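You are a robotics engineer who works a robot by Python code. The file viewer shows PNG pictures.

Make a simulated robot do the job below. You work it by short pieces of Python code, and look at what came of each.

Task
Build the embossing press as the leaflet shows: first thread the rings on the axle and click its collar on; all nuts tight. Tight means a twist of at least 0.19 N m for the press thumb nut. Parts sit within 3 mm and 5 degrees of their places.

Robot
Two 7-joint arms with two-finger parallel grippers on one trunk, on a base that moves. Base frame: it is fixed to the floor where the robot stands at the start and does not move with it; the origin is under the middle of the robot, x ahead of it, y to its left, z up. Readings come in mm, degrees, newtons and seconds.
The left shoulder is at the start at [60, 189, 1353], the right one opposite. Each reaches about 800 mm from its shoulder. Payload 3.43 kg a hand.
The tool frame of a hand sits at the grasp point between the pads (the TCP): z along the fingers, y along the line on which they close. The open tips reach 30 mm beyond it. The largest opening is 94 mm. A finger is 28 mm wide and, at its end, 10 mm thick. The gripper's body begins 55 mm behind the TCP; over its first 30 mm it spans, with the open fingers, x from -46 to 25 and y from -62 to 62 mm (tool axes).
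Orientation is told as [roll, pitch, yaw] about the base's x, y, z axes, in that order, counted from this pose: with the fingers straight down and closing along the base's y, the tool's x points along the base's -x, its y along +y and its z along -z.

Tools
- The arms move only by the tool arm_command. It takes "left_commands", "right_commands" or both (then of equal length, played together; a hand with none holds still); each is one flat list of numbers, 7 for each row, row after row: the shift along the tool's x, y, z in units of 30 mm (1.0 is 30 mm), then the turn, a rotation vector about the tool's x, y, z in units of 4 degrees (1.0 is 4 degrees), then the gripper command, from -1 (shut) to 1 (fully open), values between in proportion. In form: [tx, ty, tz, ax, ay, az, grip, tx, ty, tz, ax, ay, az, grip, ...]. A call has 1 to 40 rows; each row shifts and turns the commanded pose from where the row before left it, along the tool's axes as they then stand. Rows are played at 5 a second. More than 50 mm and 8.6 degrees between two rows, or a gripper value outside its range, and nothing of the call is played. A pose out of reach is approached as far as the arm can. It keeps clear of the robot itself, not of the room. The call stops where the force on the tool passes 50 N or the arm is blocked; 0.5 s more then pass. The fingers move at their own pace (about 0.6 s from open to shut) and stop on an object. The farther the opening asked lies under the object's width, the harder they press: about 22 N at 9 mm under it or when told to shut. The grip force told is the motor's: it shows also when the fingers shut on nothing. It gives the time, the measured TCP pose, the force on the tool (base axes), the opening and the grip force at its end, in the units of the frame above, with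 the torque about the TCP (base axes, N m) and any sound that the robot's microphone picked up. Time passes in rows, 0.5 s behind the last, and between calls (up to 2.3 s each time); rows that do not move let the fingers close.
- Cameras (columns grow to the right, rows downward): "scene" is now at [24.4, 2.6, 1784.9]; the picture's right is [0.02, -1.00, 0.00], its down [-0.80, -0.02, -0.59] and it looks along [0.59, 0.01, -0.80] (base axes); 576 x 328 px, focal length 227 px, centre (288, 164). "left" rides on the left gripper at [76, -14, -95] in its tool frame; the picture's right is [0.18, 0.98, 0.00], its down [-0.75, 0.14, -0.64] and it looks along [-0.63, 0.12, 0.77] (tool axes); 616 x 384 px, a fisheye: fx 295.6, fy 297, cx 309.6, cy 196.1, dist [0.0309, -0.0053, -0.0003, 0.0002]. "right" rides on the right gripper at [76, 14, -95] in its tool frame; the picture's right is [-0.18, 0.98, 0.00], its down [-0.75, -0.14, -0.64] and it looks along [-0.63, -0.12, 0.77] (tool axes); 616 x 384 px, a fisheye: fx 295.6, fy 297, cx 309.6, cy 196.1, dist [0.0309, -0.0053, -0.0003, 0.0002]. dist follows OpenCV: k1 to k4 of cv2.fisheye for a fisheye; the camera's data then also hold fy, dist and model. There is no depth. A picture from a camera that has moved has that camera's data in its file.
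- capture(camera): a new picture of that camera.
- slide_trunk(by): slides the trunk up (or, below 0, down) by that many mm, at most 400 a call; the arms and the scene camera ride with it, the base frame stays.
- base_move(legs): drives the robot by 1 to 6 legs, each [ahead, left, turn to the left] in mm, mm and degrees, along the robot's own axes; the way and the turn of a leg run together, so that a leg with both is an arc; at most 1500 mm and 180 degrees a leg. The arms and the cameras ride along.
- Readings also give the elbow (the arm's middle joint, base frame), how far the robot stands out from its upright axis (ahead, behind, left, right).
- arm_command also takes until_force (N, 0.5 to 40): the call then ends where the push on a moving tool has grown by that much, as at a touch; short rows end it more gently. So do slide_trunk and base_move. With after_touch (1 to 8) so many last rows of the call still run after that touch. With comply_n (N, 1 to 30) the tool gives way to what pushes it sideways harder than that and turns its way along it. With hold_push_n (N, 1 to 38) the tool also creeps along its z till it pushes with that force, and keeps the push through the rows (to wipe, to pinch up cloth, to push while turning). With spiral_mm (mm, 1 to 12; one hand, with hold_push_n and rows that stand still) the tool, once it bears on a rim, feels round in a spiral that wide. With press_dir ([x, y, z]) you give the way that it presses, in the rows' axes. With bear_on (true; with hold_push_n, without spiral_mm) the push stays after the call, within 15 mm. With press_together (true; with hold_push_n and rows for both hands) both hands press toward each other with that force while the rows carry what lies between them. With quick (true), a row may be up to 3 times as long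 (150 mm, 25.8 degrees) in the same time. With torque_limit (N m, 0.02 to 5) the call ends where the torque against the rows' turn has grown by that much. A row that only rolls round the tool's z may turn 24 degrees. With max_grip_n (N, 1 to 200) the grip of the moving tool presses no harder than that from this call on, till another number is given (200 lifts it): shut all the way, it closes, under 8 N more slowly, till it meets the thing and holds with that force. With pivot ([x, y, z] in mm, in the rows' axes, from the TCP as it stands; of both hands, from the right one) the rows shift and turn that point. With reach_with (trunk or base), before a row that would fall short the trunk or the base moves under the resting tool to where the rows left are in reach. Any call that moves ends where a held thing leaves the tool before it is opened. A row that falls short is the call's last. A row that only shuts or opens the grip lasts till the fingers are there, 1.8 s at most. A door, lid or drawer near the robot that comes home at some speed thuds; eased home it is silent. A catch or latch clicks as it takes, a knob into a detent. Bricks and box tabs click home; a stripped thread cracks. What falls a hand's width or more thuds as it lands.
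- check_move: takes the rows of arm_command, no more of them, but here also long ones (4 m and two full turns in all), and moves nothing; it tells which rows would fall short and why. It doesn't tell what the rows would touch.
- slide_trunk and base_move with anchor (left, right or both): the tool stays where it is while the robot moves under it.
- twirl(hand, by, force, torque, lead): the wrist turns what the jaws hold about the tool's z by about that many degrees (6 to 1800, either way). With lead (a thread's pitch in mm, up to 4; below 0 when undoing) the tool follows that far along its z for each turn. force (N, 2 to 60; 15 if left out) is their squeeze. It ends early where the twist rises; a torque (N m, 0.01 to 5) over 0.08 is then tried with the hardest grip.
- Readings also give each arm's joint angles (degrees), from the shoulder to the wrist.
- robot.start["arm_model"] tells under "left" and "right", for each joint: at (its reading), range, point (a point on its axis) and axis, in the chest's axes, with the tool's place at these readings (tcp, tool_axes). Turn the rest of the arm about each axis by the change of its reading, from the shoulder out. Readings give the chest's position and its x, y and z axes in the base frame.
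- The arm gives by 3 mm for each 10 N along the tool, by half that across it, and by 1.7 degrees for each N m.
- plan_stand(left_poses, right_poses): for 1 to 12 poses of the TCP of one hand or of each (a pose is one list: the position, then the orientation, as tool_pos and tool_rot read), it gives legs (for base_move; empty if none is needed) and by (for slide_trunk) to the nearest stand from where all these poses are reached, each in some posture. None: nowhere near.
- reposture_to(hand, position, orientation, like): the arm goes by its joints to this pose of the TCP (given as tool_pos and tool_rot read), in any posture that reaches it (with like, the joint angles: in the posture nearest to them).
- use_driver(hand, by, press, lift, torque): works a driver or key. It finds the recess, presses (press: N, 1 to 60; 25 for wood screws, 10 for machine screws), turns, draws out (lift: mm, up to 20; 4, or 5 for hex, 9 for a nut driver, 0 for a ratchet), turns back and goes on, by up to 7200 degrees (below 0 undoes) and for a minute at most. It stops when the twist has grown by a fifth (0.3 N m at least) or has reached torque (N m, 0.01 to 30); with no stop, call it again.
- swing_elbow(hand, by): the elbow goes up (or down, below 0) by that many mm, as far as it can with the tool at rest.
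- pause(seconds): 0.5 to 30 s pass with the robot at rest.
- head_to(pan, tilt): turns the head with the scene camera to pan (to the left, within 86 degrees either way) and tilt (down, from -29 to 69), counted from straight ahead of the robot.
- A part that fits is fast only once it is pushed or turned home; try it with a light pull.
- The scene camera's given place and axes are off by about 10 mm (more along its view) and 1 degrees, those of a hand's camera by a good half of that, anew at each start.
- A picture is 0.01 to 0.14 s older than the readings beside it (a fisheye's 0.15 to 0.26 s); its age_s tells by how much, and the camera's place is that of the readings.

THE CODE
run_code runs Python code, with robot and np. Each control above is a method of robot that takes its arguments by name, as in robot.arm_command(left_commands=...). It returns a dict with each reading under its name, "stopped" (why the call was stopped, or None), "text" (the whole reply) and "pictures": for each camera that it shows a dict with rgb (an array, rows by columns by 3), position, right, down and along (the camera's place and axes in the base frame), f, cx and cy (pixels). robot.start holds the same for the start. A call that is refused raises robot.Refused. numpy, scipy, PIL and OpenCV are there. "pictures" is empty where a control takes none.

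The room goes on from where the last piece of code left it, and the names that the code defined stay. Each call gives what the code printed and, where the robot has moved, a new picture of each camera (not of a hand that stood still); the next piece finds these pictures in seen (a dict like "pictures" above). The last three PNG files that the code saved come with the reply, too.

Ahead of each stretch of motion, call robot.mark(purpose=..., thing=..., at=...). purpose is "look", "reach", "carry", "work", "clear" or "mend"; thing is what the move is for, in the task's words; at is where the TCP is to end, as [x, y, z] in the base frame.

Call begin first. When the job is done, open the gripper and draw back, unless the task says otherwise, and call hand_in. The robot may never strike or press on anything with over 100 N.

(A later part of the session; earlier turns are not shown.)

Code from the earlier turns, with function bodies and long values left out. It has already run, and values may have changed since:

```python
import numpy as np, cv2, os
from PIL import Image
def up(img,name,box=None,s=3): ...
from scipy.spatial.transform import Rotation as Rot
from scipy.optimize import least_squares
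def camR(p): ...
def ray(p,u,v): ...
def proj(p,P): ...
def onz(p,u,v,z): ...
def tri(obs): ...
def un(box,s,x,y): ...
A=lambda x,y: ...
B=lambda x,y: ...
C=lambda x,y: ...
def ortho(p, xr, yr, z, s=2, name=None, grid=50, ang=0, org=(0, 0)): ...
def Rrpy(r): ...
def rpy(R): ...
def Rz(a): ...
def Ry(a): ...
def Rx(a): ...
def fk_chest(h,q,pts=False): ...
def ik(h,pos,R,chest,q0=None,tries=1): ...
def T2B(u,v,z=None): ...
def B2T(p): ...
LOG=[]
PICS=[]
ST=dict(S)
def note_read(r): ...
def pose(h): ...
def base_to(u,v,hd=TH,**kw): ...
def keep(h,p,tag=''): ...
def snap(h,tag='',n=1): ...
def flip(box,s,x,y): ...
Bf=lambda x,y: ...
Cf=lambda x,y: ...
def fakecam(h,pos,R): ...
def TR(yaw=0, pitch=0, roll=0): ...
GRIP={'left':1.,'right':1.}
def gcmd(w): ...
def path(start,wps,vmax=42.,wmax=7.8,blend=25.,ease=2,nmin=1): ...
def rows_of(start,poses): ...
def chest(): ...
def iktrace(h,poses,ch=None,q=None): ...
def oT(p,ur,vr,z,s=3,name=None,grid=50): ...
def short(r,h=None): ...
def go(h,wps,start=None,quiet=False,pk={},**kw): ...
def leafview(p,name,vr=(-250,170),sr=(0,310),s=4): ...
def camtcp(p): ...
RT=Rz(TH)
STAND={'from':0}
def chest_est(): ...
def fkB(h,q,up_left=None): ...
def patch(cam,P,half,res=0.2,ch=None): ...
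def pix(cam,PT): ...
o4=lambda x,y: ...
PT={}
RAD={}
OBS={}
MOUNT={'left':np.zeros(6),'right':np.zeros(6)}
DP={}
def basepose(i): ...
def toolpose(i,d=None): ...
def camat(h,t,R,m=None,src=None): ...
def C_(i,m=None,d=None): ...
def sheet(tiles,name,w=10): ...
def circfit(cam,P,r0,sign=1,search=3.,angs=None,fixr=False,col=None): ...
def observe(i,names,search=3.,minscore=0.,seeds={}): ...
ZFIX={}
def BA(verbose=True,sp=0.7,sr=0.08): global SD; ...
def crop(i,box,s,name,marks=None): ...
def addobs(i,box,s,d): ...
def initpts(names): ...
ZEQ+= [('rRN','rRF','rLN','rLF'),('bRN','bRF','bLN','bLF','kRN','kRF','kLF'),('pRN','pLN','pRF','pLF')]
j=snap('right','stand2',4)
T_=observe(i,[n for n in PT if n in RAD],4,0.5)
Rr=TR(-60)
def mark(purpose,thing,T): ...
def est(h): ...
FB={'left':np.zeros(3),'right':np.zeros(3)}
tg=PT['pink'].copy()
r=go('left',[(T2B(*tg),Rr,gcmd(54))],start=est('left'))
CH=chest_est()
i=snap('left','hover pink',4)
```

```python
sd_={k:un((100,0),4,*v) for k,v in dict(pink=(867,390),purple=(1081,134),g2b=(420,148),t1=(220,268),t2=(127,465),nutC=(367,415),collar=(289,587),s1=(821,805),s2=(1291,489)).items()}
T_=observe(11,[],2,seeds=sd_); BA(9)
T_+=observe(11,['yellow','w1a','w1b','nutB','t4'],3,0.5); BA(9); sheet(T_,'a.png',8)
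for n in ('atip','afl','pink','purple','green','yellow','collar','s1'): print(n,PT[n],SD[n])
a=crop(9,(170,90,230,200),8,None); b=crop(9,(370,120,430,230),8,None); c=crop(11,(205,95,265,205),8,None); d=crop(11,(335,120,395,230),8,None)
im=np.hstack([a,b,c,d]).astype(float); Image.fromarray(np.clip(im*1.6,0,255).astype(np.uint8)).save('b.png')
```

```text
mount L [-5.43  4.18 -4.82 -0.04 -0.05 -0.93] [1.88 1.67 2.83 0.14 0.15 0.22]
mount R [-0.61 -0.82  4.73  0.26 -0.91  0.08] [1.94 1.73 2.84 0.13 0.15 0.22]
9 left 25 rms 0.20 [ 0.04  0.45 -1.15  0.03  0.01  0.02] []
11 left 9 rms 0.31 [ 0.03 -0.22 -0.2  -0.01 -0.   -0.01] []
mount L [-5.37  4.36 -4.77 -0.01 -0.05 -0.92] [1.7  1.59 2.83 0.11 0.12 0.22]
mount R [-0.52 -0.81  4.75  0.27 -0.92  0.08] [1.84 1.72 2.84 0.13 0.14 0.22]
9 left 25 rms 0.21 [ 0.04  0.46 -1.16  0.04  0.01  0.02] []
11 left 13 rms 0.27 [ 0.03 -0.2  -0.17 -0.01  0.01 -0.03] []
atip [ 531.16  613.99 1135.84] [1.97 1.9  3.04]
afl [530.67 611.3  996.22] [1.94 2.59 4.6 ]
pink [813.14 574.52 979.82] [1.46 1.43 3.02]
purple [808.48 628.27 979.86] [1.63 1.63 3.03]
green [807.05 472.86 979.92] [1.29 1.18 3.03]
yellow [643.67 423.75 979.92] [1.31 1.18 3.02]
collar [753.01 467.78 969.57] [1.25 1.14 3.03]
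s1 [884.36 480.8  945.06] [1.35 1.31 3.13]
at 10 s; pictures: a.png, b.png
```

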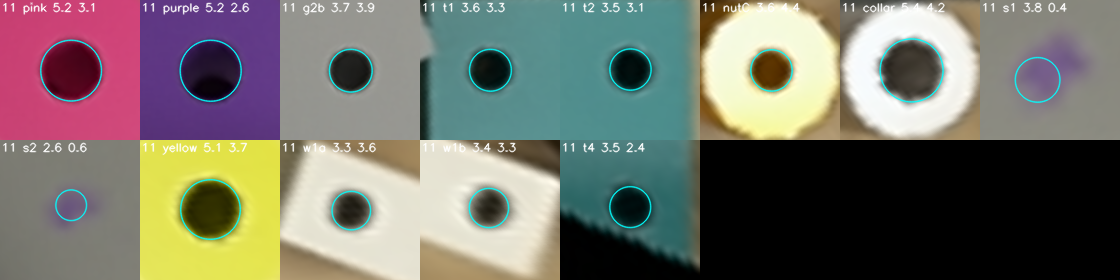

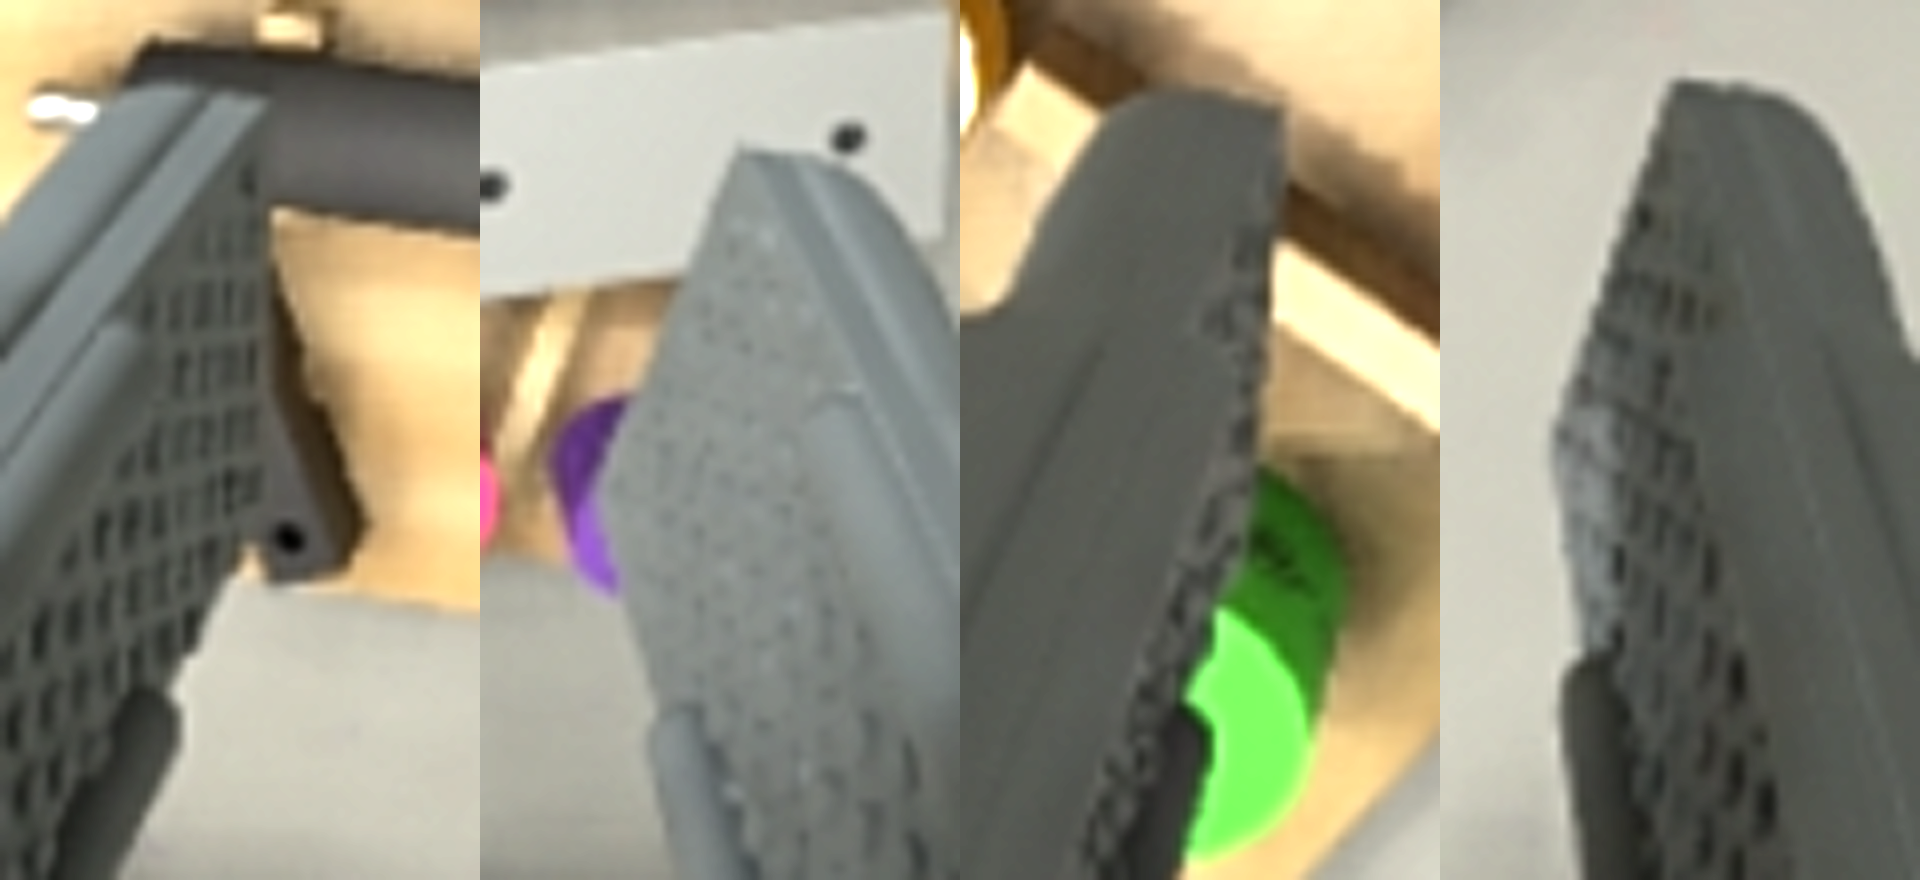

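```python
FT={'left':[(94.1,+1,-1,un((170,90),8,270,97)),(94.1,+1,+1,un((370,120),8,261,147)),(54.1,+1,-1,un((205,95),8,327,105)),(54.1,+1,+1,un((335,120),8,233,80)),(94.1,-1,+1,un((370,120),8,115,492)),(54.1,-1,+1,un((335,120),8,112,435))]}
def ftres(h,m,a,dw=0,zt=30):
    cam=camat(h,np.zeros(3),np.eye(3),m)
    return np.concatenate([proj(cam,np.array([sx*a,sy*(w+dw)/2,zt]))-uv for w,sx,sy,uv in FT[h]])
r=least_squares(lambda x:ftres('left',np.r_[x[:3],MOUNT['left'][3:]],x[3],x[4]),[0,0,0,14,0]); print(r.x,r.fun)
r=least_squares(lambda x:ftres('left',np.r_[x[:3],MOUNT['left'][3:]],x[3],0),[0,0,0,14]); print(r.x,r.fun)
a=crop(6,(180,140,240,250),8,None); b=crop(6,(400,105,460,215),8,None)
im=np.hstack([a,b]).astype(float); Image.fromarray(np.clip(im*1.3,0,255).astype(np.uint8)).save('b.png')
```

```text
[-5.97  4.29  1.24 13.34  1.51] [-0.05  0.33 -0.01 -0.1  -0.    0.1   0.11 -0.34  0.08 -0.37 -0.09  0.36]
[-7.29  4.45  3.57 13.09] [-0.33  0.3   0.29 -0.02  0.54  0.18 -0.33 -0.44  0.37 -0.32 -0.49  0.29]
at 10 s; pictures: b.png
```

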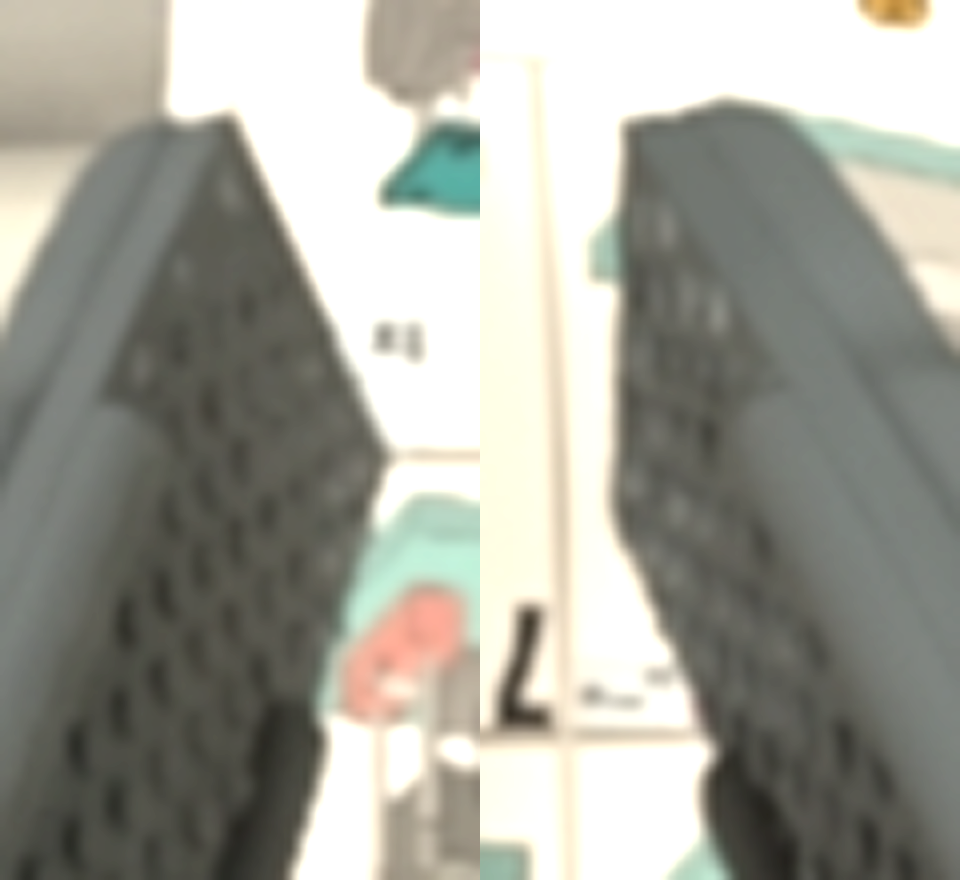

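```python
FT['right']=[(94.1,+1,-1,un((180,140),8,233,111)),(94.1,-1,-1,un((180,140),8,392,458)),(94.1,+1,+1,un((400,105),8,143,121)),(94.1,-1,+1,un((400,105),8,133,517))]
FG=np.array([13.34,1.5])
r=least_squares(lambda x:ftres('right',np.r_[x[:3],MOUNT['right'][3:]],*FG),[0,0,0]); print(r.x,r.fun)
def BA(verbose=True,sp=0.7,sr=0.08,free=None):
    global FG,SD
    ks=list(OBS); names=sorted({n for _,n in ks})
    pics=sorted({i for i,_ in ks}); ni={n:j for j,n in enumerate(names)}; pi={i:j for j,i in enumerate(pics)}
    x0=np.r_[MOUNT['left'],MOUNT['right'],FG,np.concatenate([DP.get(i,np.zeros(6)) for i in pics]),np.concatenate([PT[n] for n in names])]
    o=14+6*len(pics); byp={i:[n for j,n in ks if j==i] for i in pics}; X0=x0[o:].reshape(-1,3).copy()
    idx={i:np.array([ni[n] for n in byp[i]]) for i in pics}; ob={i:np.array([OBS[(i,n)] for n in byp[i]]) for i in pics}
    W={i:np.array([WT.get(n,0.3 if n.startswith('s') else 0.6 if n.startswith(('nut','r','b','p','k','a')) and n not in('pink','purple','red2a') else 1) for n in byp[i]])[:,None]/0.25 for i in pics}
    def fp(i,m,d,X): return proj(C_(i,m,d),X@RT.T)-ob[i]
    def prior(x):
        X=x[o:].reshape(-1,3); R=[x[:12]/np.array([5,5,5,.6,.6,.6]*2)]
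        R+=[ftres('left',x[:6],x[12],x[13])/0.35,ftres('right',x[6:12],x[12],x[13])/0.6]
        for i in pics:
            k=2.5 if PICS[i]['t']==0 else 1.5 if PICS[i]['t']<7 else 1.
            R.append(x[14+6*pi[i]:20+6*pi[i]]/(k*np.array([sp,sp,sp,sr,sr,sr])))
        R.append(Z@X[:,2]/0.2); R.append([(X[ni[n],2]-z)/s for n,(z,s) in ZFIX.items() if n in ni]); R.append((X-X0).ravel()/100)
        return np.concatenate(R)
    Z=[]
    for g in ZEQ:
        g=[ni[n] for n in g if n in ni]
        for a in g:
            row=np.zeros(len(names)); row[g]-=1/len(g); row[a]+=1; Z.append(row)
    Z=np.array(Z); x=x0.copy(); N=len(x)
    r0=prior(x); JP=np.zeros((len(r0),N))
    for k in range(N):
        y=x.copy(); y[k]+=1e-3; JP[:,k]=(prior(y)-r0)/1e-3
    for it in range(8):
        r0=prior(x); H=JP.T@JP; g=JP.T@r0; X=x[o:].reshape(-1,3); E={}
        for i in pics:
            mo=0 if PICS[i]['cam']=='left' else 6; do=14+6*pi[i]; m=x[mo:mo+6]; d=x[do:do+6]; Xi=X[idx[i]]
            e=fp(i,m,d,Xi); E[i]=e; w=W[i]/(1+((e*W[i])**2).sum(1,keepdims=True)/2)**.25
            n=len(Xi); J=np.zeros((2*n,12+3*n))
            for k in range(6):
                dm=np.zeros(6); dm[k]=1e-3
                J[:,k]=((fp(i,m+dm,d,Xi)-e)*w).ravel()/1e-3; J[:,6+k]=((fp(i,m,d+dm,Xi)-e)*w).ravel()/1e-3
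            for k in range(3):
                dd=(fp(i,m,d,Xi+np.eye(3)[k]*1e-3)-e)*w/1e-3
                for a in range(n): J[2*a:2*a+2,12+3*a+k]=dd[a]
            col=np.r_[mo+np.arange(6),do+np.arange(6),(o+3*idx[i][:,None]+np.arange(3)).ravel()]
            H[np.ix_(col,col)]+=J.T@J; g[col]+=J.T@(e*w).ravel()
        x=x-np.linalg.solve(H,g)
    MOUNT['left'],MOUNT['right'],FG=x[:6].copy(),x[6:12].copy(),x[12:14].copy()
    for i in pics: DP[i]=x[14+6*pi[i]:20+6*pi[i]].copy()
    for n in names: PT[n]=x[o+3*ni[n]:o+3*ni[n]+3].copy()
    sd=np.sqrt(np.diag(np.linalg.inv(H))); SD={n:sd[o+3*ni[n]:o+3*ni[n]+3] for n in names}
    if verbose is not False:
        print('mount L',MOUNT['left'],sd[:6],FG); print('mount R',MOUNT['right'],sd[6:12])
        for i in pics:
            if verbose is True or i>=verbose:
                e=np.linalg.norm(E[i],axis=1); print(i,PICS[i]['cam'],len(e),'rms %.2f'%np.sqrt(np.mean(e**2)),DP[i],[(n,round(float(a),1)) for n,a in zip(byp[i],e) if a>0.9])
WT={}
OBS[(11,'s1')]=np.array(sd_['s1']); OBS[(11,'s2')]=np.array(sd_['s2'])
BA()
for n in ('atip','afl','pink','purple','green','yellow','collar','s1','t1','g2b','nutC','bLN','rLN'): print(n,PT[n],SD[n])
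print(circfit(C_(11),PT['pink'],18,0,1,angs=np.r_[0:360:5],col=[1,-1,0]))
print(B2T(toolpose(11)[0]),rpy(toolpose(11)[1]))
oT(C_(11),(720,850),(480,670),PT['pink'][2],7,'a.png',10);
```

```text
[-0.91 -2.12 12.23] [ 0.16  0.33 -0.34 -0.42  0.15  0.22 -0.01 -0.18]
mount L [-5.84  4.27  0.74  0.02  0.   -0.96] [0.56 0.29 0.88 0.09 0.12 0.09] [13.41  1.79]
mount R [-0.62 -2.23 11.68  0.21 -0.9   0.04] [0.61 0.39 0.79 0.12 0.15 0.11]
1 left 25 rms 0.26 [ 0.04 -0.74  1.75 -0.04 -0.14 -0.01] []
2 right 16 rms 0.43 [ 0.52  0.79 -0.26 -0.06 -0.12  0.07] [('rLF', 1.4)]
4 left 30 rms 0.20 [-0.42 -0.51  1.02  0.02 -0.   -0.  ] []
5 right 43 rms 0.21 [ 0.18  0.31  0.86  0.02 -0.02 -0.  ] []
8 left 24 rms 0.13 [ 0.04 -0.38  0.51 -0.    0.01  0.03] []
9 left 25 rms 0.19 [-0.05  0.37 -0.9   0.03  0.02  0.01] []
11 left 13 rms 0.13 [ 0.05 -0.12 -0.39 -0.    0.01 -0.04] []
atip [ 531.11  614.2  1129.84] [0.76 1.49 1.68]
afl [530.54 611.6  989.36] [0.83 3.11 5.61]
pink [813.18 574.31 973.99] [0.74 0.65 1.06]
purple [808.49 628.07 974.04] [0.76 0.76 1.07]
green [807.17 472.59 974.09] [0.8  0.61 1.06]
yellow [643.76 423.33 974.08] [0.64 0.5  1.03]
collar [753.11 467.49 963.69] [0.67 0.55 1.06]
s1 [884.76 479.91 939.84] [1.18 0.96 1.42]
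t1 [708.67 514.41 955.9 ] [0.68 0.57 1.02]
g2b [733.47 563.76 981.07] [0.7  0.61 1.03]
nutC [748.43 509.65 961.75] [0.71 0.61 1.07]
bLN [553.74  49.06 955.85] [1.01 0.91 1.51]
rLN [ 554.68   47.97 1048.85] [0.95 0.86 1.34]
(array([813.18, 574.36, 973.99]), np.float64(18.072928910031948), np.float64(2.5122257228289473))
[ 806.55  568.25 1064.8 ] [  0.11   0.2  -76.64]
at 10 s; pictures: a.png
```

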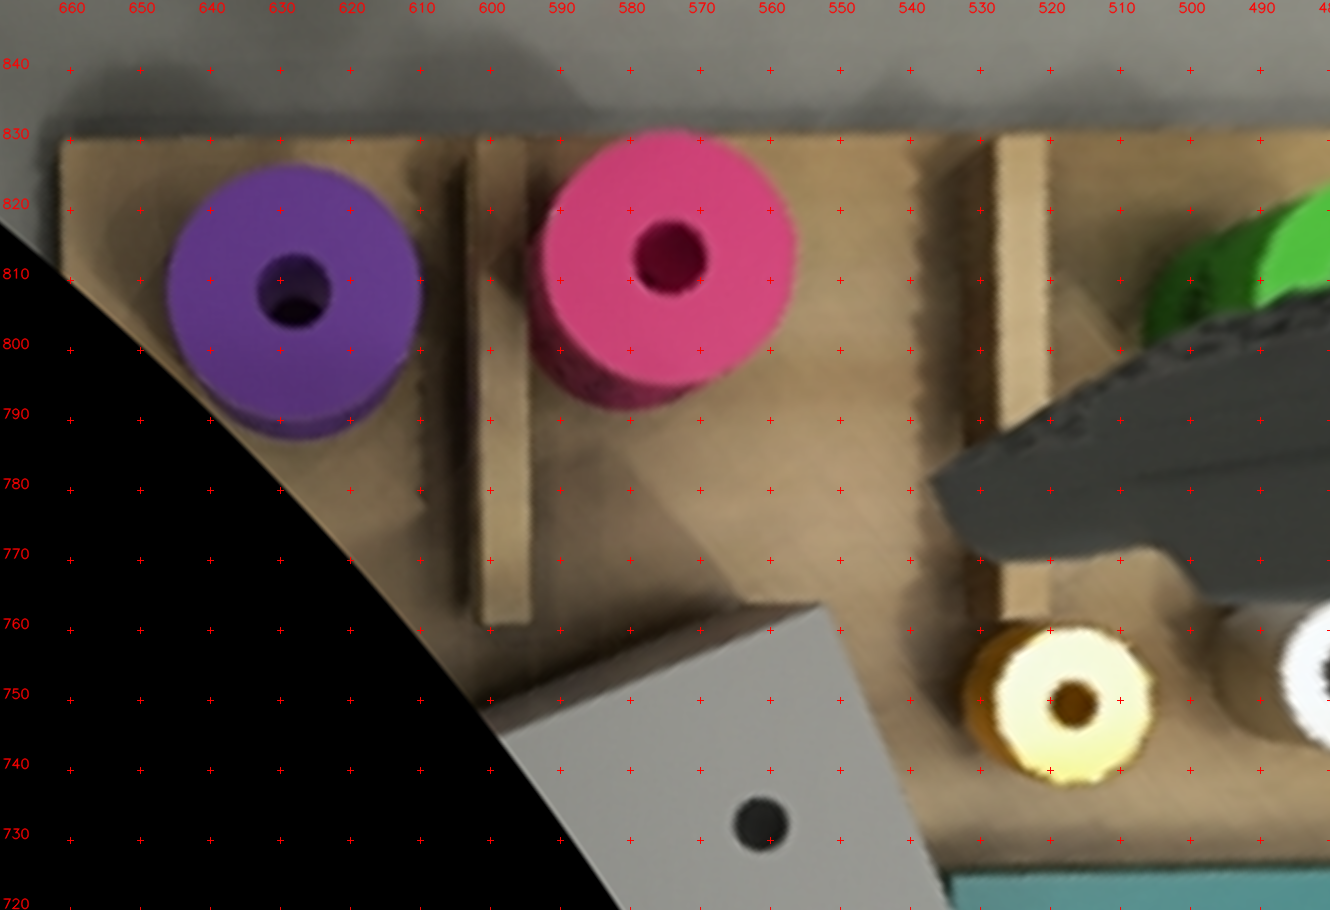

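```python
def triT(obs):
    P,e=tri([(C_(i),*uv) for i,uv in obs]); return B2T(P),e
print('rail2 far end',triT([(11,un((100,0),4,757,643)),(4,un((180,0),4.5,763,897))]))
print('rail1 far end',B2T(onz(C_(11),*un((100,0),4,1045,355),960)))
print('board corner',triT([(4,un((180,0),4.5,1443,172)),(9,un((345,0),7,938,38))]))
cam=C_(11)
for z in (944,946,948,950):
    print(z,circfit(cam,np.r_[PT['pink'][:2],z],18,0,1.5,angs=np.r_[100:170:3],fixr=True,col=[1,-1,0]))
oT(C_(9),(740,850),(480,670),960,6,'a.png',10); oT(C_(11),(740,850),(480,670),960,6,'b.png',10);
```

```text
rail2 far end (array([835.73, 516.79, 959.53]), [array([-0.3, -0.8]), array([-0.2,  0.3])])
rail1 far end [835.57 596.77 960.  ]
board corner (array([492.35, 659.85, 953.73]), [array([ 0.2, -0.1]), array([-0.2,  0.1])])
944 (array([813.4 , 572.76, 944.  ]), 18, np.float64(1.0113517206807792))
946 (array([813.05, 573.17, 946.  ]), 18, np.float64(1.0174693376646144))
948 (array([812.77, 573.55, 948.  ]), 18, np.float64(1.029885998069572))
950 (array([812.4 , 573.86, 950.  ]), 18, np.float64(1.0327567511990716))
at 10 s; pictures: a.png, b.png
```

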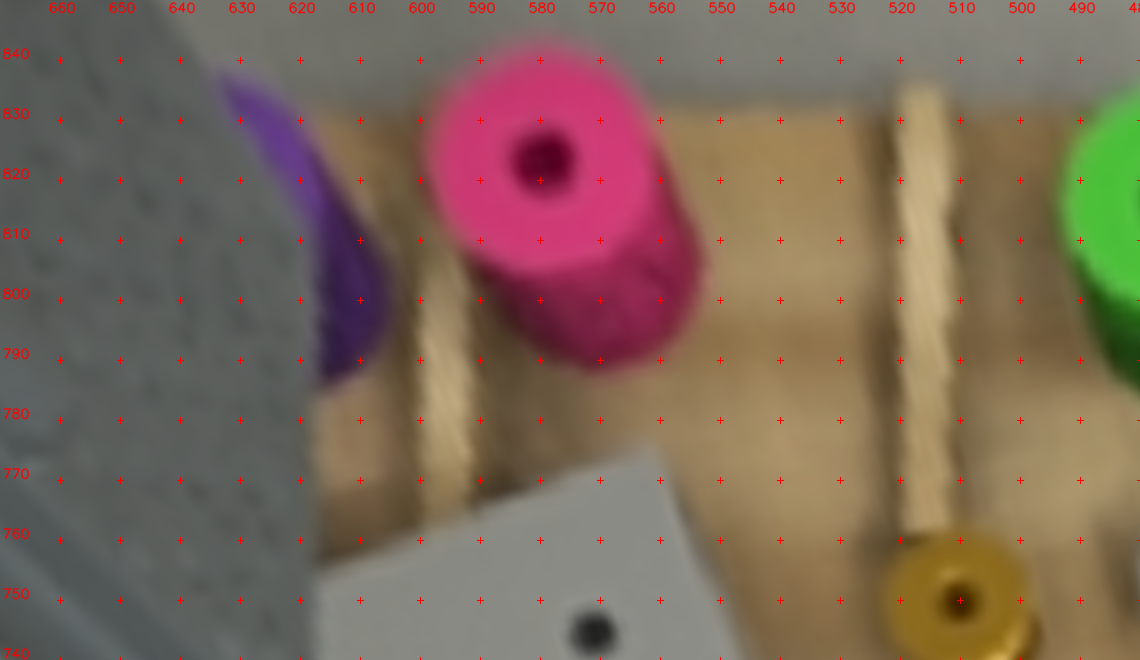

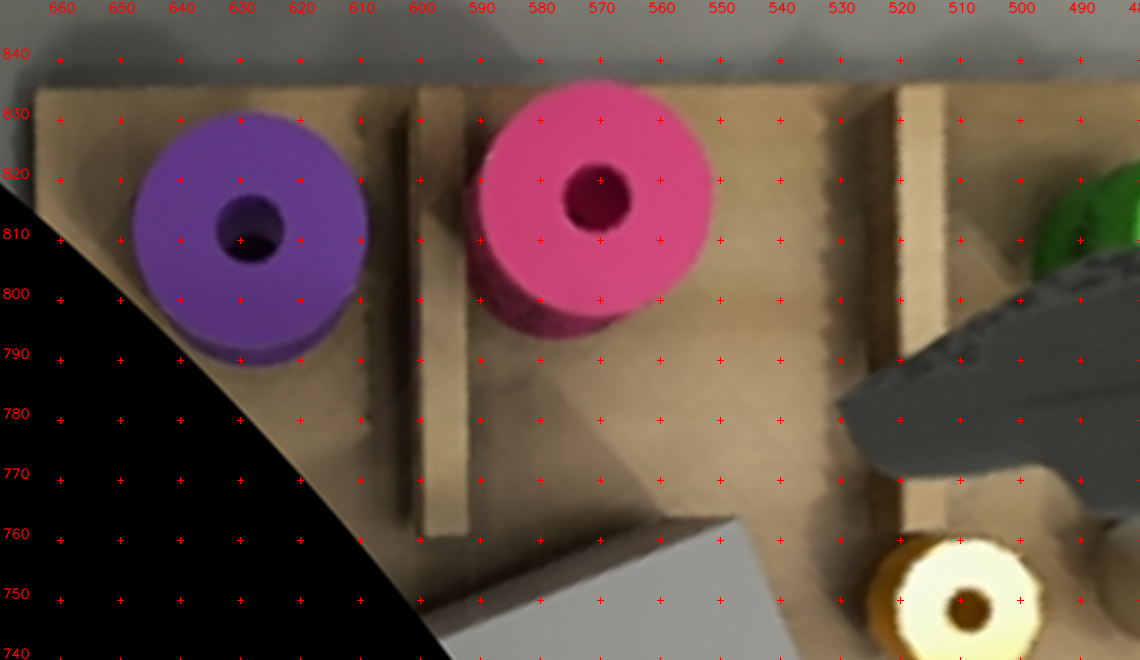

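```python
Rr=TR(-90)
CMD={'left':toolpose(11)}
def mv(h,wps,start=None,**kw):
    """waypoints in the table frame: (pos,R[,opening])"""
    W=[(T2B(*w[0]),w[1])+((gcmd(w[2]),) if len(w)>2 else ()) for w in wps]
    r=go(h,W,start=CMD[h] if start is None else start,**kw)
    CMD[h]=(W[-1][0],W[-1][1]) if r['stopped'] is None else est(h)
    global CH; CH=chest_est()
    f,Rf=fkB(h,ST[h+'_joint angles']); print('  aim',B2T(W[-1][0]),'fk',B2T(f),'rot err',np.degrees(RT.T@Rot.from_matrix(Rf@W[-1][1].T).as_rotvec()))
    return r
def grip(h,w,n=1,**kw):
    g=gcmd(w) if w>0 else -1.; r=note_read(robot.arm_command(**{h+'_commands':[0,0,0,0,0,0,g]*n},**kw)); GRIP[h]=g; short(r,h); return r
def keep(h,p,tag=''):
    p=dict(p); p['cam']=h; p['tag']=tag; p['t']=ST['t']; p['ul']=ST['trunk travel left (down, up)'][1]
    if h!='scene': p['tp'],p['tR']=pose(h); p['q']=np.array(ST[h+'_joint angles']); p['gw']=ST[h+'_grip_width']
    PICS.append(p); return len(PICS)-1
P=PT['pink']
r=mv('left',[((P[0],P[1],1018),Rr,52),((P[0],P[1],987),Rr,52)])
i=snap('left','at pink',4); print(i)
crop(i,(100,0,516,300),4,'a.png',{n:PT[n] for n in PT});
```

```text
rows 7
t 12.2 stopped: None | left joints allow a turn about the tool's z of: [60.0, -280.0] | chest z 1353.2
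left T=[811.59 573.31 988.  ] rot=[  0.   -0.4 -90.1] F=[-0.5, -0.7, -0.3] M=[0.01, 0.0, -0.03] w=52.6 gf=0.0 q=[17.1, 78.5, 2.5, 58.0, 0.7, 41.0, -107.8]
  aim [813.18 574.31 987.  ] fk [809.93 574.32 988.57] rot err [-0.45 -0.06 -0.12]
12
at 12 s; pictures: scene, left, a.png
```

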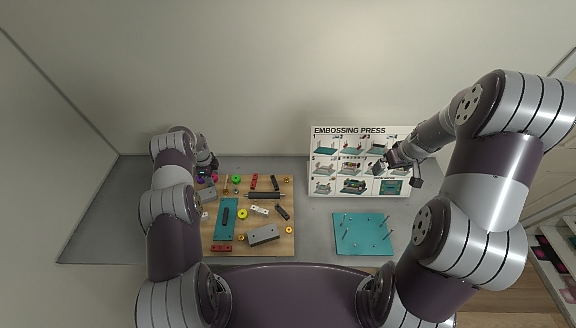

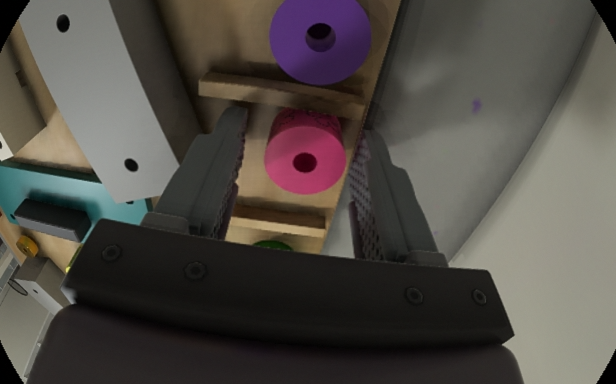

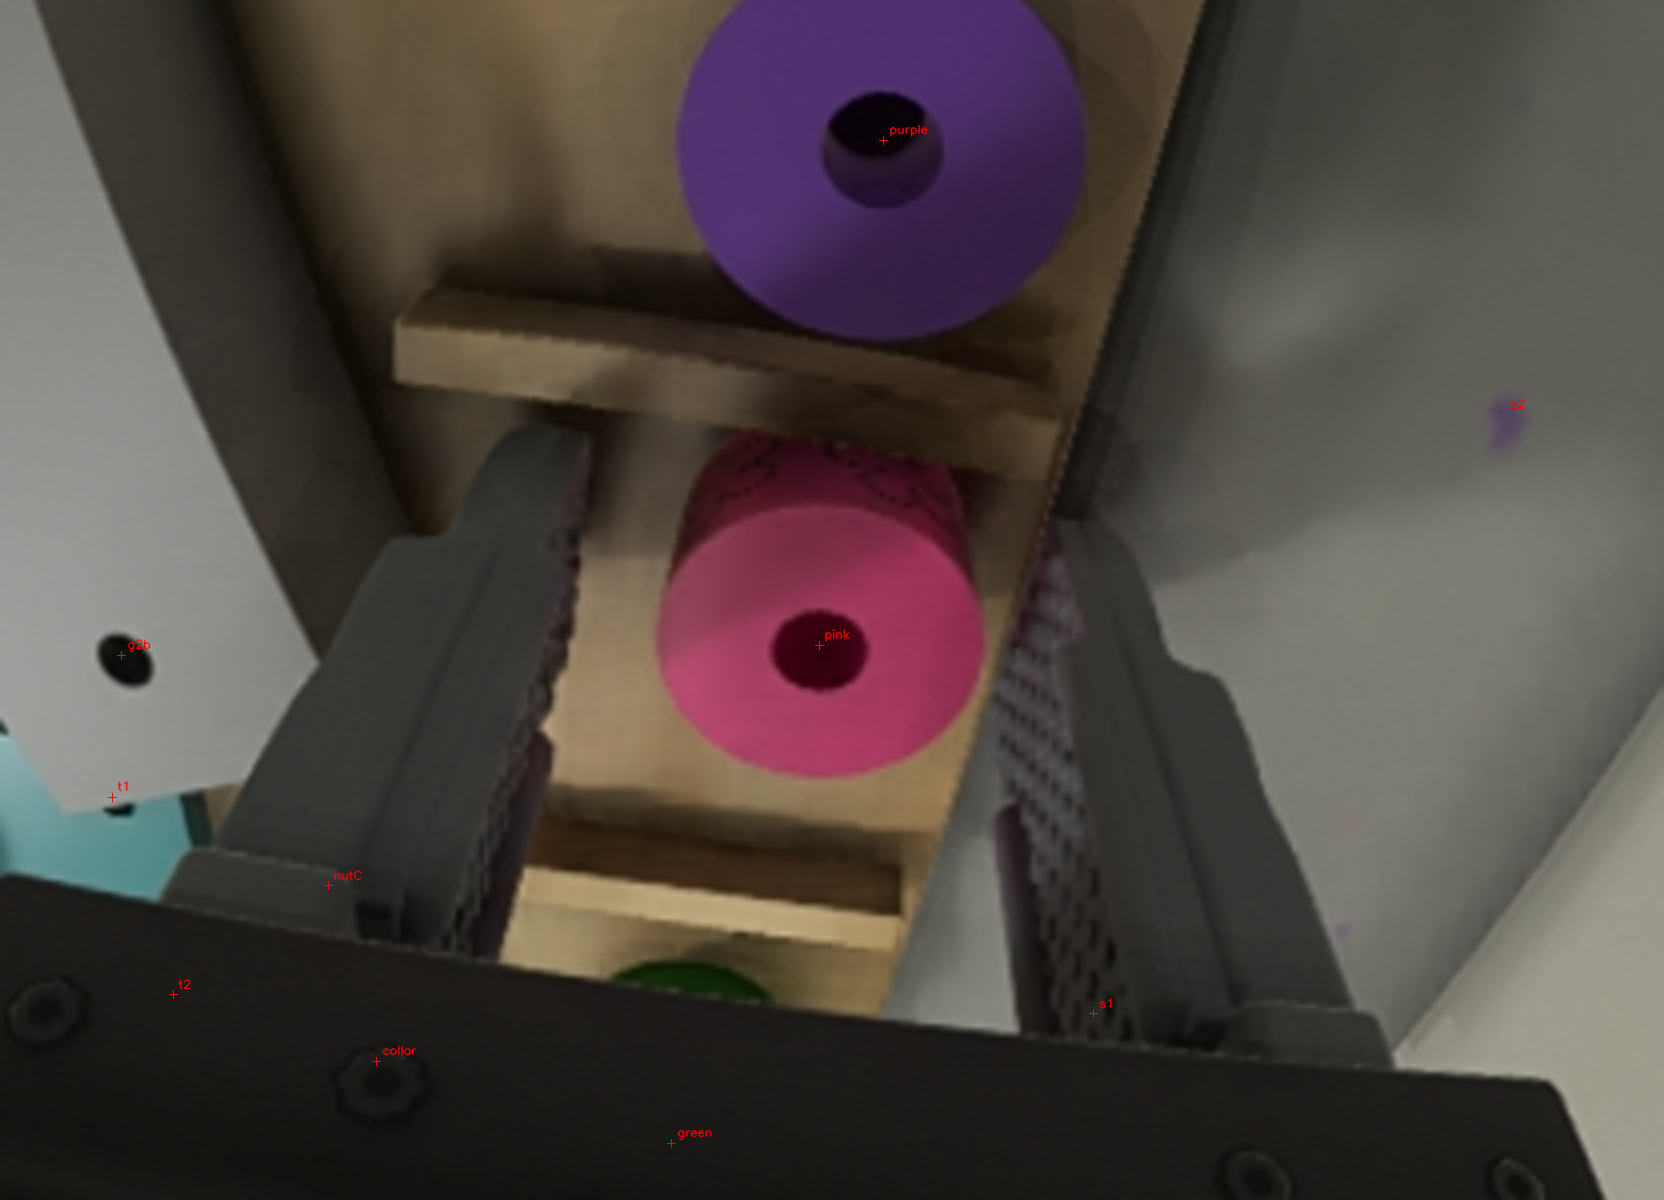

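```python
T_=observe(12,['pink','purple','g2b','g2a'],2); OBS[(12,'s2')]=np.array(un((100,0),4,1506,423)); BA(11)
tp,tR=toolpose(12); print(B2T(tp),rpy(tR),PT['pink'])
d=PT['pink']-B2T(tp); d[2]=-1; print(d)
def nudge(h,dT,w=None,n=1,rot=(0,0,0),**kw):
    """shift by dT (table frame), turn by rot (rotation vector, table frame, deg)"""
    p,R=CMD[h]; g=GRIP[h] if w is None else (gcmd(w) if w>0 else -1.)
    ps=[(p+RT@np.array(dT,float)*(k+1)/n,Rot.from_rotvec(RT@np.radians(rot)*(k+1)/n).as_matrix()@R,g) for k in range(n)]
    rows=rows_of((p,R),ps)+[0,0,0,0,0,0,g]*kw.pop('still',0)
    r=note_read(robot.arm_command(**{h+'_commands':rows},**kw)); GRIP[h]=g
    CMD[h]=ps[-1][:2] if r['stopped'] is None else est(h); short(r,h)
    global CH; CH=chest_est()
    f,Rf=fkB(h,ST[h+'_joint angles']); print('  aim',B2T(ps[-1][0]),'fk',B2T(f),'rot err',np.degrees(RT.T@Rot.from_matrix(Rf@ps[-1][1].T).as_rotvec()))
    return r
r=nudge('left',d,0,still=2)
i=snap('left','hold pink',4); print(i)
crop(i,(200,60,416,240),6,'a.png',{n:PT[n] for n in PT});
```

```text
mount L [-5.7   4.4   0.83  0.07 -0.07 -0.94] [0.52 0.26 0.78 0.08 0.1  0.08] [13.41  1.76]
mount R [-0.59 -2.17 11.75  0.24 -0.93  0.05] [0.58 0.37 0.71 0.12 0.15 0.11]
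11 left 13 rms 0.14 [ 0.21 -0.49 -0.49 -0.01  0.   -0.04] []
12 left 5 rms 0.14 [-0.1   0.35  0.04 -0.01  0.   -0.01] []
[810.92 574.45 988.21] [   0.03   -0.43 -106.59] [813.28 573.97 974.25]
[ 2.35 -0.48 -1.  ]
t 13.2 stopped: None | left joints allow a turn about the tool's z of: [60.0, -280.0] | chest z 1352.2
left T=[814.68 573.81 987.3 ] rot=[ -0.2  -0.4 -90.1] F=[-0.7, 0.9, 3.2] M=[-0.02, -0.02, -0.02] w=34.8 gf=22.2 q=[16.9, 79.6, 1.8, 56.3, 0.5, 42.4, -107.4]
  aim [815.53 573.83 986.  ] fk [814.17 574.11 989.01] rot err [-0.35  0.07 -0.08]
13
at 13 s; pictures: scene, left, a.png
```

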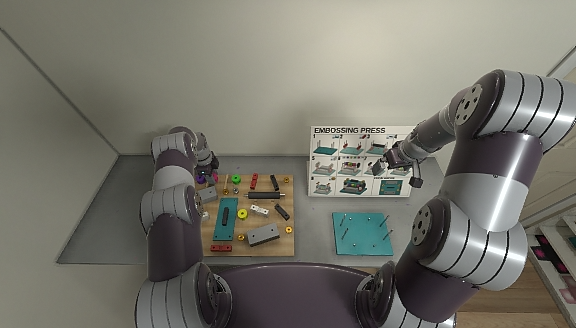

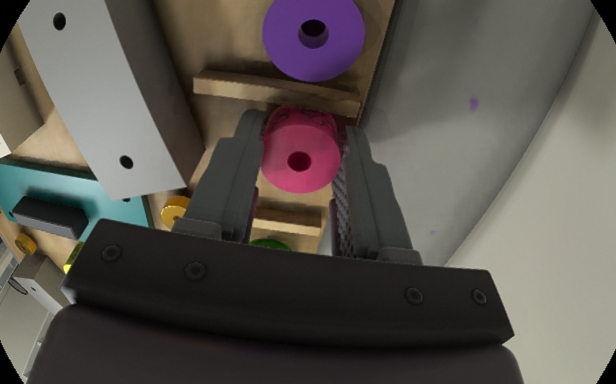

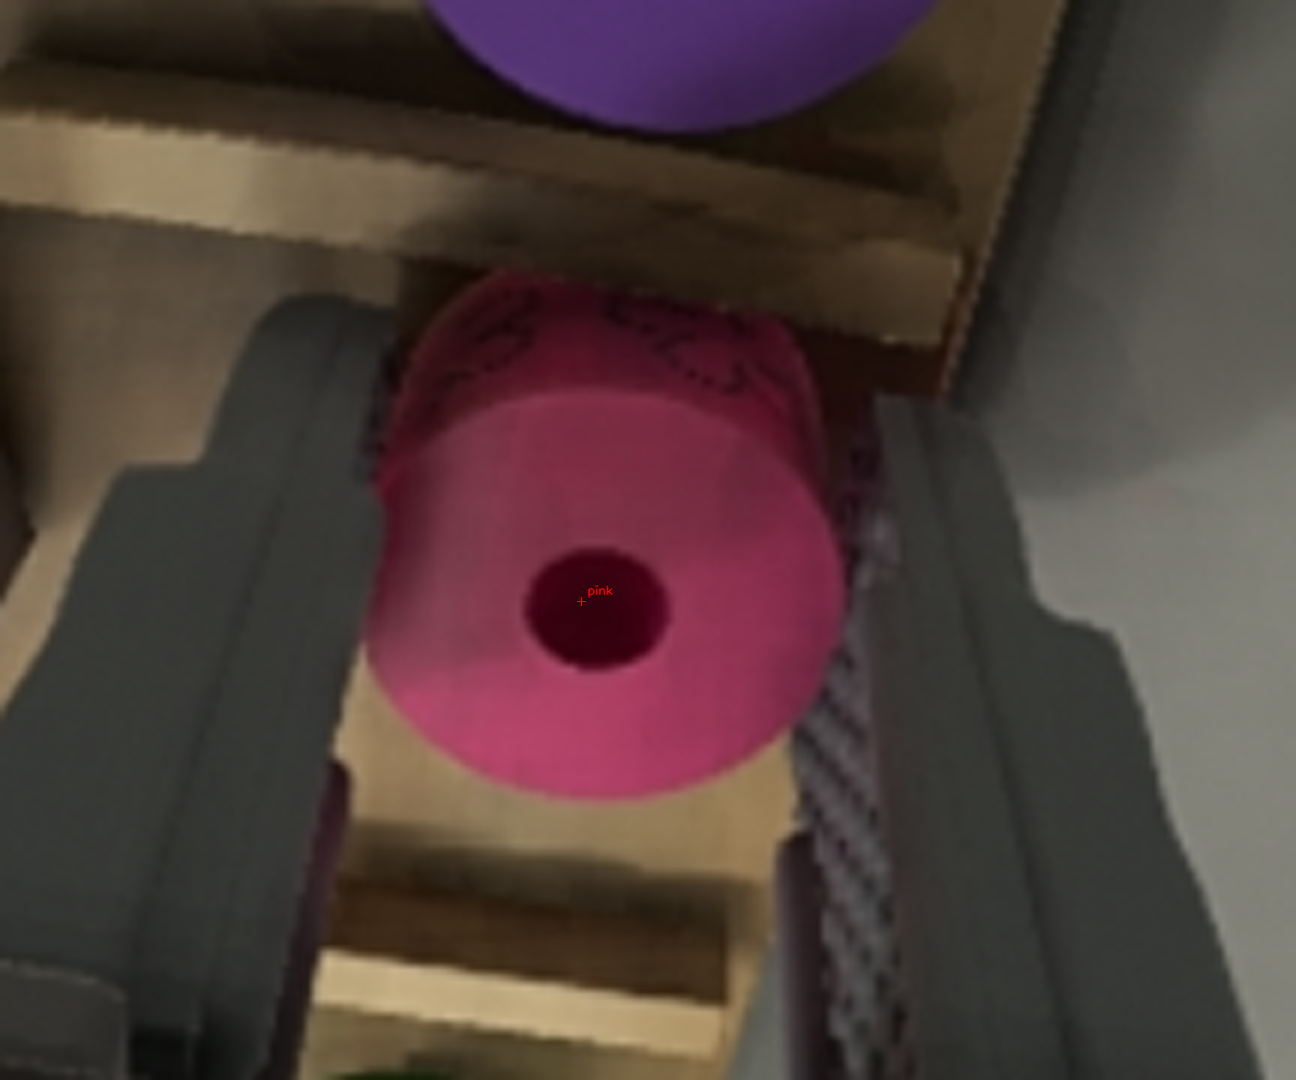

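```python
observe(13,['purple','g2b','g2a'],2); OBS[(13,'s2')]=np.array([474,103.3]); BA(12)
def intool(i,Pt): 
    t,R=toolpose(i); return R.T@(RT@np.asarray(Pt,float)-t)
def heldfit(i,Ptool,r0,sign=1,search=2.,**kw):
    """fit a circle on the held part, in the plane across the tool's z through Ptool; returns the tool coordinates"""
    p=PICS[i]; Rv=TR(0); cam=camat(p['cam'],np.zeros(3),Rv,None,p)
    Q,r_,s=circfit(cam,B2T(Rv@np.asarray(Ptool,float)),r0,sign,search,**kw); return Rv.T@(RT@Q),r_,s
Q,r_,s=circfit(C_(13),PT['pink'],5.2,1,2); H=intool(13,Q); print(Q,r_,H,B2T(toolpose(13)[0]))
print(heldfit(13,H,18,0,1,col=[1,-1,0],angs=np.r_[40:140:3,220:320:3]))
A_=PT['atip']
mark('carry','pink ring',(A_[0],A_[1],1090))
p=B2T(CMD['left'][0])
r=mv('left',[((p[0],p[1],1045),Rr),((A_[0]+60,A_[1]-28,1200),Rr),((A_[0],A_[1]-28,1200),Rr)],pk=dict(blend=40))
i=snap('left','pink near axle',4); print(i,heldfit(i,H,5.2))
crop(i,(100,0,516,300),4,'a.png',{n:PT[n] for n in PT});
```

```text
mount L [-5.69  4.44  0.95  0.08 -0.1  -0.93] [0.52 0.26 0.77 0.08 0.1  0.08] [13.4   1.71]
mount R [-0.6  -2.14 11.84  0.25 -0.94  0.06] [0.57 0.37 0.7  0.12 0.14 0.11]
12 left 5 rms 0.12 [ 0.21  0.36 -0.04 -0.   -0.02 -0.02] []
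13 left 4 rms 0.40 [-0.6   0.    0.15 -0.01  0.03  0.02] []
[813.95 573.19 974.09] 5.231176712818581 [-0.45 -0.04 14.31] [814.03 573.74 988.4 ]
(array([-0.38,  0.02, 14.31]), np.float64(17.929237851660954), np.float64(1.7100628524581818))
rows 12
t 16.0 stopped: None | left joints allow a turn about the tool's z of: [40.0, -300.0] | chest z 1352.8
left T=[ 530.54  584.87 1198.8 ] rot=[ -0.1  -0.4 -90. ] F=[0.1, 0.1, 0.4] M=[0.01, -0.01, -0.03] w=34.8 gf=22.0 q=[36.8, 9.3, 17.3, 128.5, 0.5, 25.0, -127.3]
  aim [ 531.38  585.79 1200.  ] fk [ 529.64  584.91 1200.32] rot err [-0.23  0.01 -0.  ]
14 (array([-0.44, -0.02, 14.31]), np.float64(5.2106428604966055), np.float64(3.2620591293827306))
at 16 s; pictures: scene, left, a.png
```

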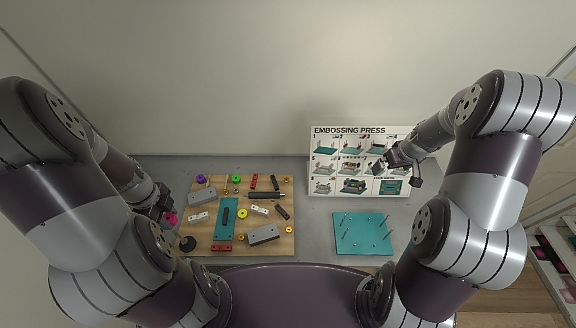

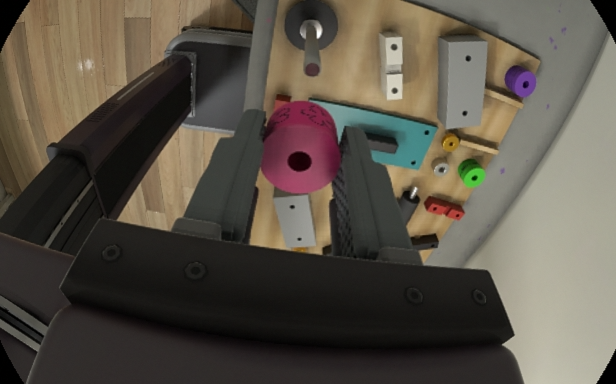

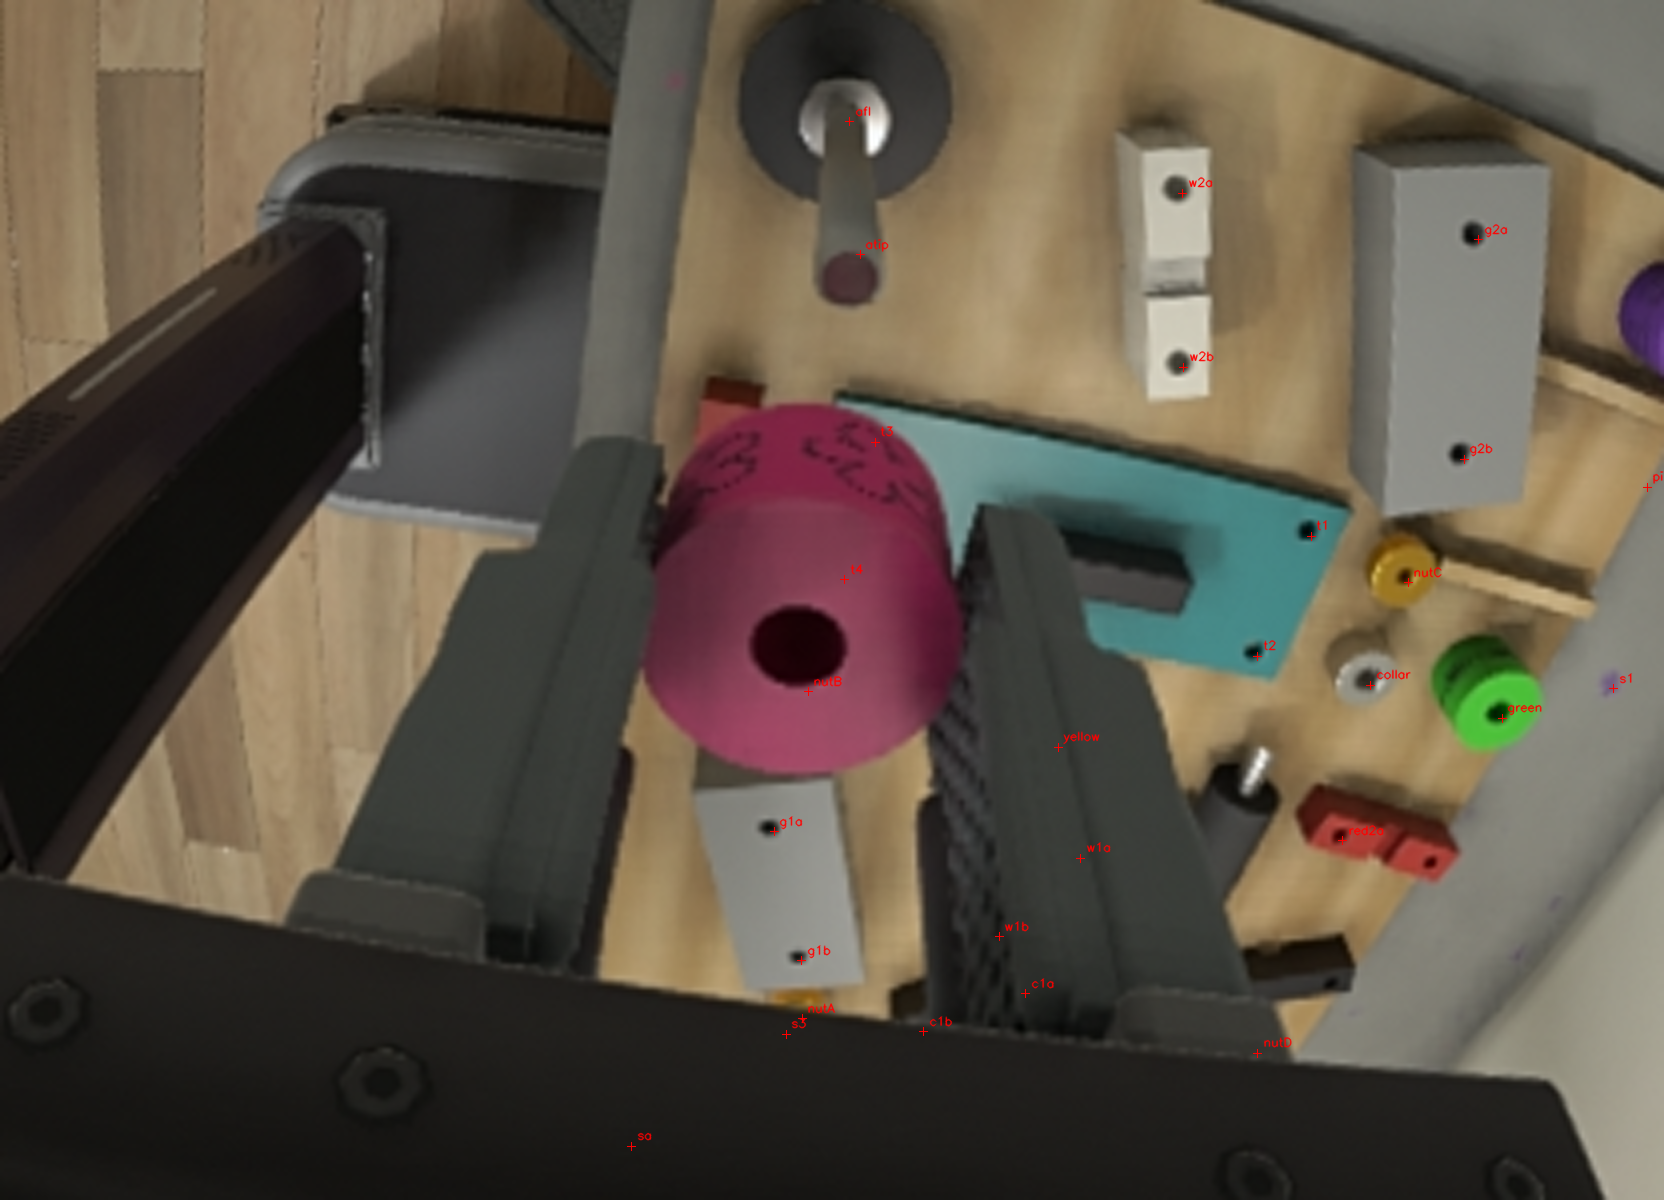

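```python
LM=['w2a','w2b','g2a','g2b','t1','t2','nutC','collar','green','red2a','g1a','g1b','purple']
T_=observe(14,LM,3,0.5)
RAD['atip']=4.0
T_+=observe(14,[],1.5,seeds={'atip':un((100,0),4,850,278)})
OBS[(14,'afl')]=np.array(un((100,0),4,845,121)); OBS.pop((2,'atip'),None)
PT['red2b']=B2T(onz(C_(14),*un((100,0),4,1429,862),PT['red2a'][2])); RAD['red2b']=3.3; T_+=observe(14,['red2b'],2)+observe(9,['red2b'],3)+observe(4,['red2b'],3); ZEQ.append(('red2a','red2b'))
sheet(T_,'a.png',9)
BA(11)
for n in ('atip','afl','green','purple','yellow','collar'): print(n,PT[n],SD[n])
cam=C_(14)
for z in (960,962,964,966): print('knob',z,circfit(cam,np.r_[PT['atip'][:2],z],30,1,3,angs=np.r_[-60:60:3,120:240:3]), circfit(C_(4),np.r_[PT['atip'][:2],z],30,1,3,angs=np.r_[-100:100:3],fixr=True)[0])
for z in (38,40,42): print('ring bottom',heldfit(14,[H[0],H[1],z],18,0,1.5,col=[1,-1,0],angs=np.r_[30:150:3],fixr=True))
crop(14,(280,0,345,85),14,'b.png',{n:PT[n] for n in ('atip','afl')});
```

```text
mount L [-5.35  4.21  0.57 -0.01 -0.13 -0.93] [0.45 0.22 0.69 0.06 0.07 0.07] [13.47  1.98]
mount R [-0.43 -2.17 11.48  0.22 -0.92  0.07] [0.54 0.37 0.65 0.12 0.14 0.11]
11 left 13 rms 0.20 [ 0.4  -0.23 -0.49 -0.02  0.02 -0.05] []
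12 left 5 rms 0.12 [ 0.16  0.55 -0.14 -0.   -0.01 -0.02] []
13 left 4 rms 0.43 [-0.65  0.19  0.07 -0.01  0.03  0.03] []
14 left 16 rms 0.13 [ 0.54 -0.39  0.61 -0.03 -0.09 -0.03] []
atip [ 531.07  610.6  1133.98] [0.5  0.55 0.86]
afl [530.87 610.82 990.64] [0.54 0.6  1.16]
green [807.49 472.55 974.24] [0.5  0.46 0.75]
purple [808.76 627.91 974.26] [0.41 0.48 0.75]
yellow [643.86 423.22 974.25] [0.42 0.4  0.73]
collar [753.36 467.4  963.89] [0.4  0.41 0.76]
knob 960 (array([530.81, 612.1 , 960.  ]), np.float64(29.904011570021705), np.float64(0.6605409019222208)) [529.73 607.34 960.  ]
knob 962 (array([530.71, 612.79, 962.  ]), np.float64(30.069768798979688), np.float64(0.6738111419619711)) [529.63 606.36 962.  ]
knob 964 (array([530.62, 613.01, 964.  ]), np.float64(29.855313686626932), np.float64(0.6754984882502723)) [529.49 605.39 964.  ]
knob 966 (array([530.58, 613.29, 966.  ]), np.float64(29.69404606642187), np.float64(0.6791213486919702)) [529.33 604.43 966.  ]
ring bottom (array([ 0.64, -0.27, 38.  ]), 18, np.float64(2.245594023365249))
ring bottom (array([-0.14, -0.11, 40.  ]), 18, np.float64(2.220492688212363))
ring bottom (array([-0.95,  0.26, 42.  ]), 18, np.float64(2.201779178383179))
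at 16 s; pictures: a.png, b.png
```

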